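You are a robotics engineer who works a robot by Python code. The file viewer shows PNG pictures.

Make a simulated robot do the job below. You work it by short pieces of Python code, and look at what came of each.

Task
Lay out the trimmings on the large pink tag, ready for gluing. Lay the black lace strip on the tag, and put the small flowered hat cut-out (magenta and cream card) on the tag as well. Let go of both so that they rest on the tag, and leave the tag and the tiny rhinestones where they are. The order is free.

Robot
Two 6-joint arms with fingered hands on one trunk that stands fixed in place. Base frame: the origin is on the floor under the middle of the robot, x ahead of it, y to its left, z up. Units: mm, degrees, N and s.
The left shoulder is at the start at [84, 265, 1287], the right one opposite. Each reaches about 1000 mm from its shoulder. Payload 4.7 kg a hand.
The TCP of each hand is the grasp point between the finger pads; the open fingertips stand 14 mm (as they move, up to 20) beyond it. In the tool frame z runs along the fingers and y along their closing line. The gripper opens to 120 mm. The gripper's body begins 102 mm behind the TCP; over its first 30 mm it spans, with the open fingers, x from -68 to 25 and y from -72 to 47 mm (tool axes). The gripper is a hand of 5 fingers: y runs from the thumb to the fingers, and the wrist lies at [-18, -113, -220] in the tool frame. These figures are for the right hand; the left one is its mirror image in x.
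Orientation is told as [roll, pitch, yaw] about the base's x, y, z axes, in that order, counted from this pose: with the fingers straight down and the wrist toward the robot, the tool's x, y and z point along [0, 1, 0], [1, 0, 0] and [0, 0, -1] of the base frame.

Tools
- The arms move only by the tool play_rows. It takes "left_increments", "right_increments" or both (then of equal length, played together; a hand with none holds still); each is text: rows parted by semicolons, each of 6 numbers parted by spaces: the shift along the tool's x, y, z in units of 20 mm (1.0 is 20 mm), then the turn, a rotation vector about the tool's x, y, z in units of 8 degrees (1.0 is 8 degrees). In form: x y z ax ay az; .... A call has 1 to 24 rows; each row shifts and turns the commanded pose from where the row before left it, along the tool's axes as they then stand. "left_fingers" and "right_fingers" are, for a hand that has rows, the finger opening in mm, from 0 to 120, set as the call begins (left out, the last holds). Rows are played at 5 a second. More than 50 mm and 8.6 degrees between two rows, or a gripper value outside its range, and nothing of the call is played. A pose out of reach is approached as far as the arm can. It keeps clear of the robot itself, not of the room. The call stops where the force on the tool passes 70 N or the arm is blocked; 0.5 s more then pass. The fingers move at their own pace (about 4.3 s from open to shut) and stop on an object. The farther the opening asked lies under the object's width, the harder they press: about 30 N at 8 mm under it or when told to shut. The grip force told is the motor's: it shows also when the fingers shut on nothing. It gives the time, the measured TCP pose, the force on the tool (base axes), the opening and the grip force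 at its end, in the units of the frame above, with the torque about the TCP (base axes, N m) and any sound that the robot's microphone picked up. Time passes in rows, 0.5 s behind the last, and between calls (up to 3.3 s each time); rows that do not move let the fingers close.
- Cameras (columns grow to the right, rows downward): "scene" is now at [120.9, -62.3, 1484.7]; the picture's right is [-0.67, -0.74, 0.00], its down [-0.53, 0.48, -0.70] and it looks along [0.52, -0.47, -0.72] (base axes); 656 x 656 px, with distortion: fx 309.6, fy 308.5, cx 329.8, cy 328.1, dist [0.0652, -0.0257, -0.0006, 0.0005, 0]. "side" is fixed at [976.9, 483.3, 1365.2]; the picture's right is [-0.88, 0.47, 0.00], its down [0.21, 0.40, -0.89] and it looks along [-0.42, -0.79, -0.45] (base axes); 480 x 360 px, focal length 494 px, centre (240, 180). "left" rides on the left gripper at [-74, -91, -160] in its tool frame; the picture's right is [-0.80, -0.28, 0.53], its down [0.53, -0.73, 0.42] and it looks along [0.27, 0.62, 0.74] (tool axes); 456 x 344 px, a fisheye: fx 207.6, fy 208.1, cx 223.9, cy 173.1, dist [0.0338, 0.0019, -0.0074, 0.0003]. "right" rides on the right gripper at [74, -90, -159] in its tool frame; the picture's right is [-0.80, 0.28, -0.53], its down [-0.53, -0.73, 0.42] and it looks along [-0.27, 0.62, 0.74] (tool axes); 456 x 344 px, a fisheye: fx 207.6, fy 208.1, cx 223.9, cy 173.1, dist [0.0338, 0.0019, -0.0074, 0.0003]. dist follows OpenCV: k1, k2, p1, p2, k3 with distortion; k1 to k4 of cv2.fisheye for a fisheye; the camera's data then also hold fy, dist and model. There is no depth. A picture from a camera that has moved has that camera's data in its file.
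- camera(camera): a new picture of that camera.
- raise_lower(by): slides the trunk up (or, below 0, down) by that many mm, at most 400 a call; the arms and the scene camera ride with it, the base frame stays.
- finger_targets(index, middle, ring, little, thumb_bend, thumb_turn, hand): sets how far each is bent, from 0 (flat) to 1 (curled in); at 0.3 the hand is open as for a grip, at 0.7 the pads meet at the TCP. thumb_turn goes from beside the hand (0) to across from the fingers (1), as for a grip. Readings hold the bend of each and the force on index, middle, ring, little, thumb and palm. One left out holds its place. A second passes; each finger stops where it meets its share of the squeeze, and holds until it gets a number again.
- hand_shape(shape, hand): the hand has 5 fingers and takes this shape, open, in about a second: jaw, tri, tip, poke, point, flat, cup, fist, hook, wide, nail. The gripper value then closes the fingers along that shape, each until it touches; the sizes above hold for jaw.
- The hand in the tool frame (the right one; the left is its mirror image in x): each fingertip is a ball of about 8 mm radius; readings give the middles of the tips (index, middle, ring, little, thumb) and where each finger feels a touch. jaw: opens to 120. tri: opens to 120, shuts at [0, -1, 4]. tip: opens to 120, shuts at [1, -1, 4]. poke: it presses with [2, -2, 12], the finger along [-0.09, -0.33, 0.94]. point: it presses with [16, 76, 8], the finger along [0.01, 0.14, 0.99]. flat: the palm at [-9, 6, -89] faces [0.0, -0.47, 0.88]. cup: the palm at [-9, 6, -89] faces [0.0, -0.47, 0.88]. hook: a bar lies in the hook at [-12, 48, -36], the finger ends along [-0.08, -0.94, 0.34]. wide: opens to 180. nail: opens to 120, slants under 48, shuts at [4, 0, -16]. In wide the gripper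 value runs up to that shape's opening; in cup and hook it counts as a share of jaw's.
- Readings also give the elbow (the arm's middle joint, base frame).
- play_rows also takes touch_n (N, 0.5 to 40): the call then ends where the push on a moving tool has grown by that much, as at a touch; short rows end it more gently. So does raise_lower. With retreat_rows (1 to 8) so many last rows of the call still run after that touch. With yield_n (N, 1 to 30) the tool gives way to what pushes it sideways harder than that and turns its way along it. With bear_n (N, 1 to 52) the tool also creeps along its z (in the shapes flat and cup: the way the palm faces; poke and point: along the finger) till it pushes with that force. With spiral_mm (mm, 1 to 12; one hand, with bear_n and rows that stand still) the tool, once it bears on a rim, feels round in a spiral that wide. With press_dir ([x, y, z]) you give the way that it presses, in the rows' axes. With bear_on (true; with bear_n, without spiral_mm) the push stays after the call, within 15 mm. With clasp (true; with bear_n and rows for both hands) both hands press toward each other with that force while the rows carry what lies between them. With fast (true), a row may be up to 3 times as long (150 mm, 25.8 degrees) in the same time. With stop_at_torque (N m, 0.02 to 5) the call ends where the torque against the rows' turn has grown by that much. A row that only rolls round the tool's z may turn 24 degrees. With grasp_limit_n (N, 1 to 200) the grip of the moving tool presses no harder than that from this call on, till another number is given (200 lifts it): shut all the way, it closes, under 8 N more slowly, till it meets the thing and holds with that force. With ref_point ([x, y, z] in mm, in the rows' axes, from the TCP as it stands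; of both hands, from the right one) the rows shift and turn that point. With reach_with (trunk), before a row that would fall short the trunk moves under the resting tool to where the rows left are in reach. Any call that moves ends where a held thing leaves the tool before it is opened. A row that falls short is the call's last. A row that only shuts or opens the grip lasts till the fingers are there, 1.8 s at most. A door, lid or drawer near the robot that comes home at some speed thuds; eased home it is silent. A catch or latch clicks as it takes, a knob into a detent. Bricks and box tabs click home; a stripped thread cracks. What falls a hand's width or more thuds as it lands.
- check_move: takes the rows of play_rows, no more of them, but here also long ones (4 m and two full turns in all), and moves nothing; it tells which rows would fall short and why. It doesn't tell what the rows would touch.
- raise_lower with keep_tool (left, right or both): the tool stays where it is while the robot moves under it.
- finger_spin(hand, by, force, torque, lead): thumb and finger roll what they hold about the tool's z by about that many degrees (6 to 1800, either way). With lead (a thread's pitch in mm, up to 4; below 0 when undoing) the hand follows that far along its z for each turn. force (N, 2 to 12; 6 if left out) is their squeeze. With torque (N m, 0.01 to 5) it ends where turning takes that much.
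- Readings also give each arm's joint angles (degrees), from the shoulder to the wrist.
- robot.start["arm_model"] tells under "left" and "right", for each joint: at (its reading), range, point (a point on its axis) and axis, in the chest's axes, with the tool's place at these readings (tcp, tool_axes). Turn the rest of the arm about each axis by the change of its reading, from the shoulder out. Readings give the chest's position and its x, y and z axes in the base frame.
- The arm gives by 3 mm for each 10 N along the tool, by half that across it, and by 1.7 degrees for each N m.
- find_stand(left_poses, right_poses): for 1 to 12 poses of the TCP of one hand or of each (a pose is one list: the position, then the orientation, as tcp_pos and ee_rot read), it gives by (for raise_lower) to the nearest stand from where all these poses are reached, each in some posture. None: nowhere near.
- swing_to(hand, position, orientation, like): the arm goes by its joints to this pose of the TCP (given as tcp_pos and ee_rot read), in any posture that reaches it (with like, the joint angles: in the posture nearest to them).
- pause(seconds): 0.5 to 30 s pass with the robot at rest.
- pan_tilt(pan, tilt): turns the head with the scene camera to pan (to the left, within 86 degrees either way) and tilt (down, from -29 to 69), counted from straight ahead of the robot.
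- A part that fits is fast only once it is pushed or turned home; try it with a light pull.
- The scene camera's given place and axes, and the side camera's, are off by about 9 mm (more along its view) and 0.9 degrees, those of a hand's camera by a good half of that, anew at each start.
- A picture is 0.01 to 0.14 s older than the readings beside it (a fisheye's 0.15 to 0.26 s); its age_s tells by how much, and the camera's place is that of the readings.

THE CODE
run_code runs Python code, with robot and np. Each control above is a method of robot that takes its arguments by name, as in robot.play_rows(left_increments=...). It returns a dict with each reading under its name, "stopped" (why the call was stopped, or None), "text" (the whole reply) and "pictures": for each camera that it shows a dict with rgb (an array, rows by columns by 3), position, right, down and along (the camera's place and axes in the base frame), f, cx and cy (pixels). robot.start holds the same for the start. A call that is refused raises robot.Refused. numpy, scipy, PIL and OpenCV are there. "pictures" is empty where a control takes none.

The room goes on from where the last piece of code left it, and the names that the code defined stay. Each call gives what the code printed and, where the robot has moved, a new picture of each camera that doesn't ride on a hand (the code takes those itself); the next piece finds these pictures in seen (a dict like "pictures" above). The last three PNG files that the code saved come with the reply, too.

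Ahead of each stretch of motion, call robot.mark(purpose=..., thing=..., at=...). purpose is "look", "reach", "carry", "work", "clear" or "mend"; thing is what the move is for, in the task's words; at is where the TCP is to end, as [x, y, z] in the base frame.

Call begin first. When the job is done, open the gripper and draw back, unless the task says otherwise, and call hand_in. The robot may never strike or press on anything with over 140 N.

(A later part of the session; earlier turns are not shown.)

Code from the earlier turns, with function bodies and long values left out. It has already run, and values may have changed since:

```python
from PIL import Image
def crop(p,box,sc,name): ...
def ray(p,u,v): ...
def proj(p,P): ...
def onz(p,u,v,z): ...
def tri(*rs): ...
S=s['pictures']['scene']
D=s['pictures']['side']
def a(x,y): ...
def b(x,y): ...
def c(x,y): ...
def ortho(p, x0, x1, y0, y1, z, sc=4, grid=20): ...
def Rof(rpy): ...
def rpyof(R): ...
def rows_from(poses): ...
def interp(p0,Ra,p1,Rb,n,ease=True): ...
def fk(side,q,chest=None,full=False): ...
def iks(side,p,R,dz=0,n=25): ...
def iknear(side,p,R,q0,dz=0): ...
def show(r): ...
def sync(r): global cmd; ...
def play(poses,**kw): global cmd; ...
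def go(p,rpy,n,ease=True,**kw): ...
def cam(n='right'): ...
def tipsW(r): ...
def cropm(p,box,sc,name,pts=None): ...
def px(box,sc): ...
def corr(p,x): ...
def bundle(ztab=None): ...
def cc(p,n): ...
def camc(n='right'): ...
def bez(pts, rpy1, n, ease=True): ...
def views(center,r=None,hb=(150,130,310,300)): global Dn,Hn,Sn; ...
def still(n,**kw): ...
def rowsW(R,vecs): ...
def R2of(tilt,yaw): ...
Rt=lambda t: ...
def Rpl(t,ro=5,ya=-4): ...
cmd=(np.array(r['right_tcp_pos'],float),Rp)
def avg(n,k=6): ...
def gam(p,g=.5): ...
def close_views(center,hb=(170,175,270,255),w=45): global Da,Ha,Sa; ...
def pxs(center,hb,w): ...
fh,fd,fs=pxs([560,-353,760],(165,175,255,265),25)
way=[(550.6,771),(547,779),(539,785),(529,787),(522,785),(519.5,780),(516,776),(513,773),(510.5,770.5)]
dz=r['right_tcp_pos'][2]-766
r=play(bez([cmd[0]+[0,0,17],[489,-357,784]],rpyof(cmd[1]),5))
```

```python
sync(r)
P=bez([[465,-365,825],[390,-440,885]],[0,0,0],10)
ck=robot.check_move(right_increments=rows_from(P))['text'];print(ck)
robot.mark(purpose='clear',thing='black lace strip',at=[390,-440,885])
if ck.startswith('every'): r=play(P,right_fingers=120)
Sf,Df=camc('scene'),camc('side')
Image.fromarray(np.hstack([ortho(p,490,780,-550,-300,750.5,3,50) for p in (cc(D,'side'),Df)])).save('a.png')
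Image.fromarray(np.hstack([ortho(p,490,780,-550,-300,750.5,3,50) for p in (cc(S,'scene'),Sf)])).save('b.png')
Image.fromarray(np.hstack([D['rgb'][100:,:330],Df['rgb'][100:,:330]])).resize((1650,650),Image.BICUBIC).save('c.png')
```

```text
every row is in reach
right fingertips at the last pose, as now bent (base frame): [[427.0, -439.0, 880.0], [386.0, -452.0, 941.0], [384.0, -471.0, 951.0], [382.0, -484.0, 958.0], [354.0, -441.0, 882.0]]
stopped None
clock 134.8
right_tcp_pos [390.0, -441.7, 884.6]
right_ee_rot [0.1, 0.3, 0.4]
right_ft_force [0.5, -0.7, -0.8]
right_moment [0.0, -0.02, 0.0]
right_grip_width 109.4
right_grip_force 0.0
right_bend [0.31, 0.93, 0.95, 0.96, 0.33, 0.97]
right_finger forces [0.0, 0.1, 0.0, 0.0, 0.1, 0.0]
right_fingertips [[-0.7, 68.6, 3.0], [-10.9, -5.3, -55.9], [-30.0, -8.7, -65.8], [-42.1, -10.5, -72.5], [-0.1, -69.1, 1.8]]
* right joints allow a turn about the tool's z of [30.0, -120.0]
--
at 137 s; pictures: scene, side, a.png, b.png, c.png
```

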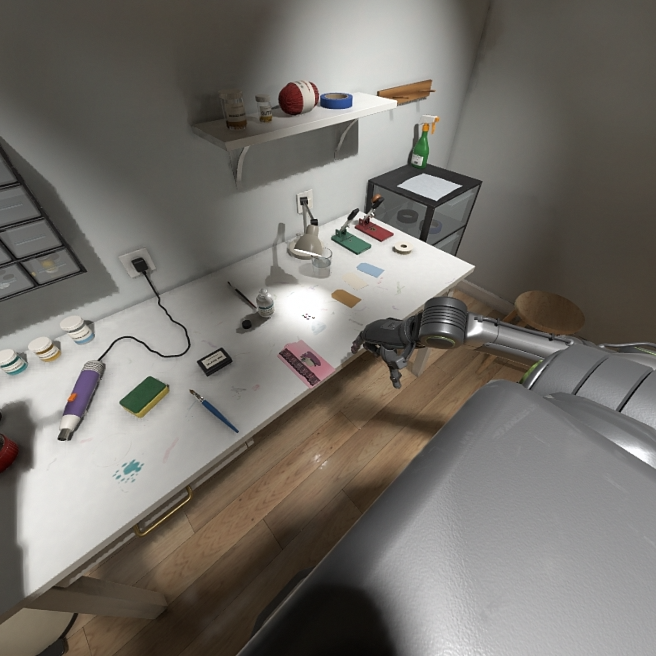

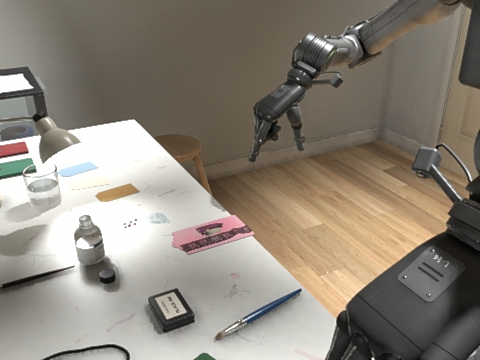

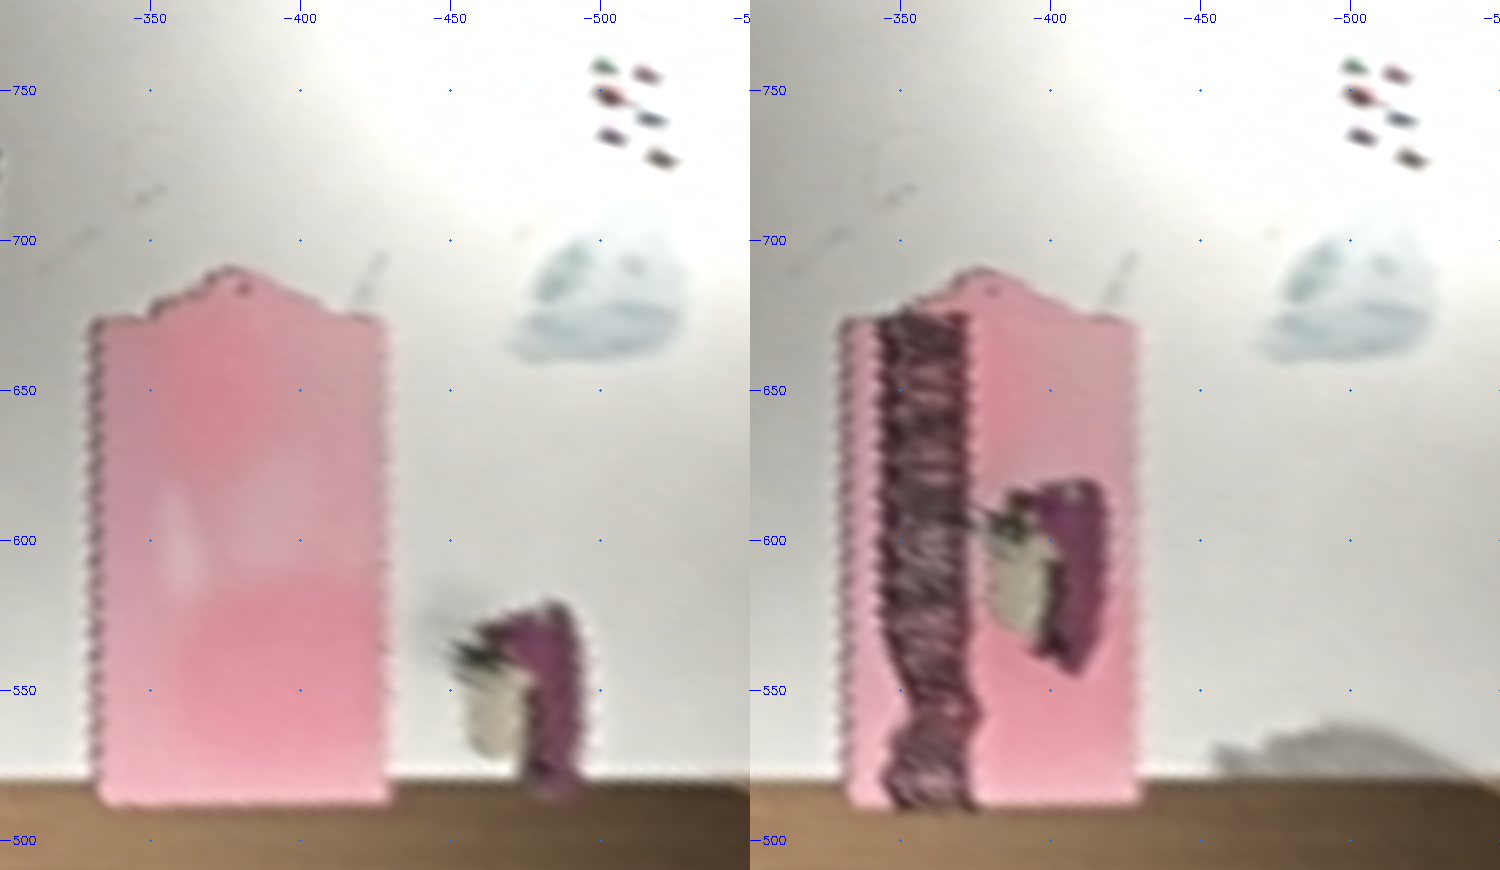

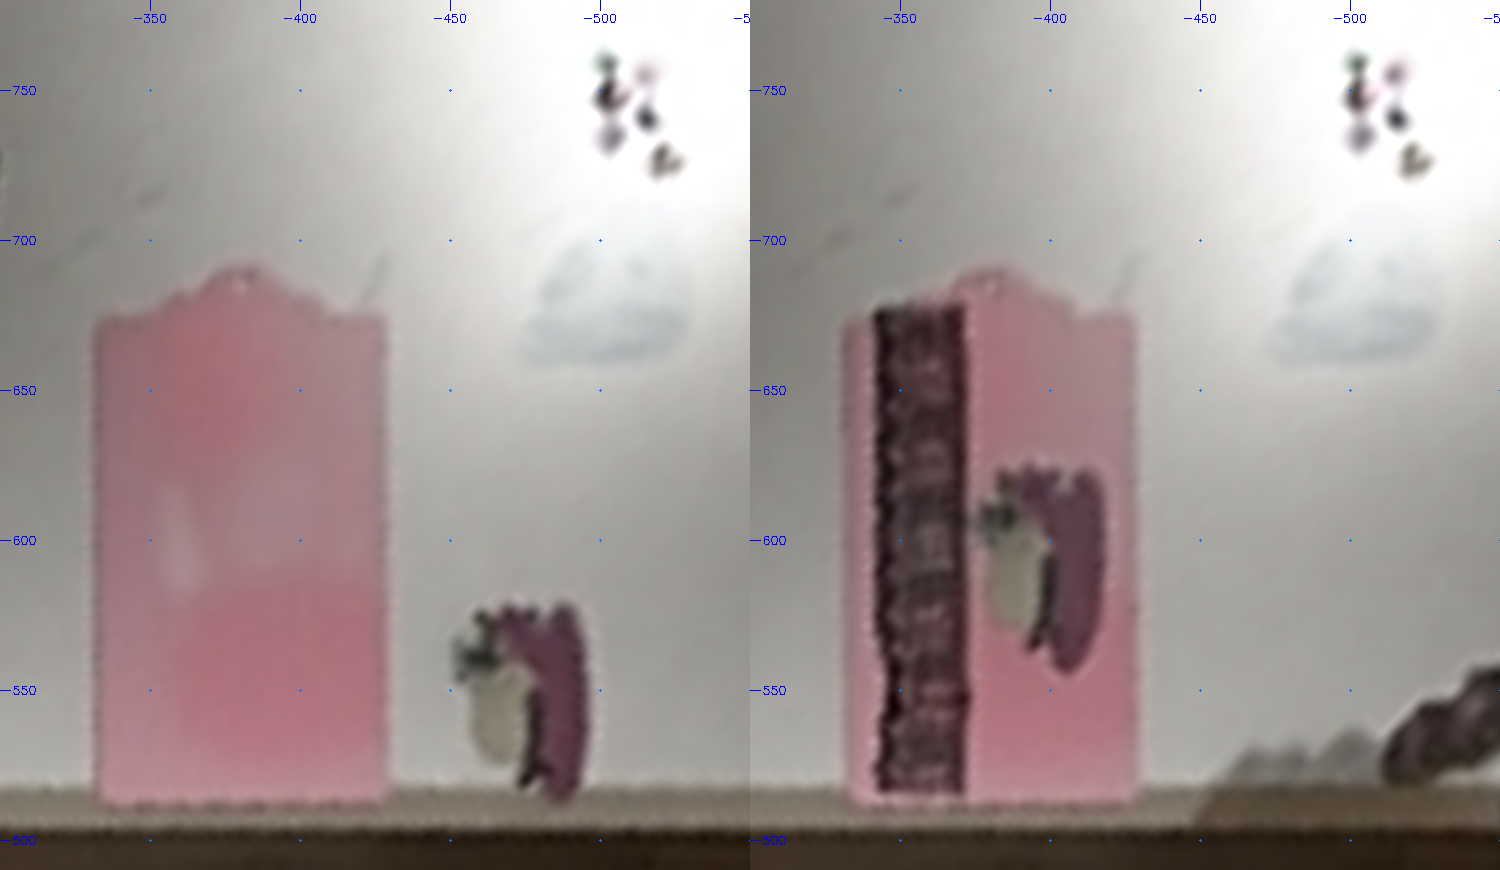

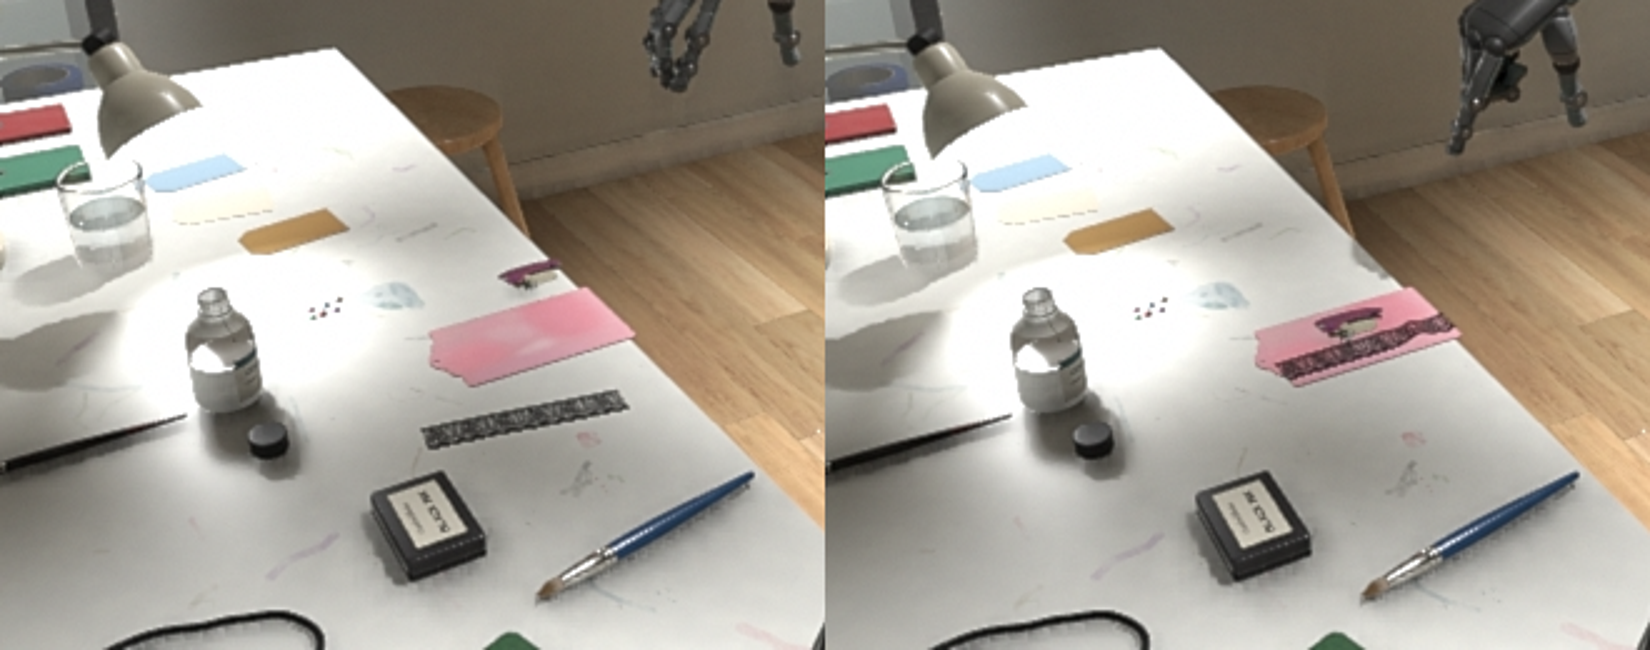

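Request:
hand_in()

```text
Handed in.
```

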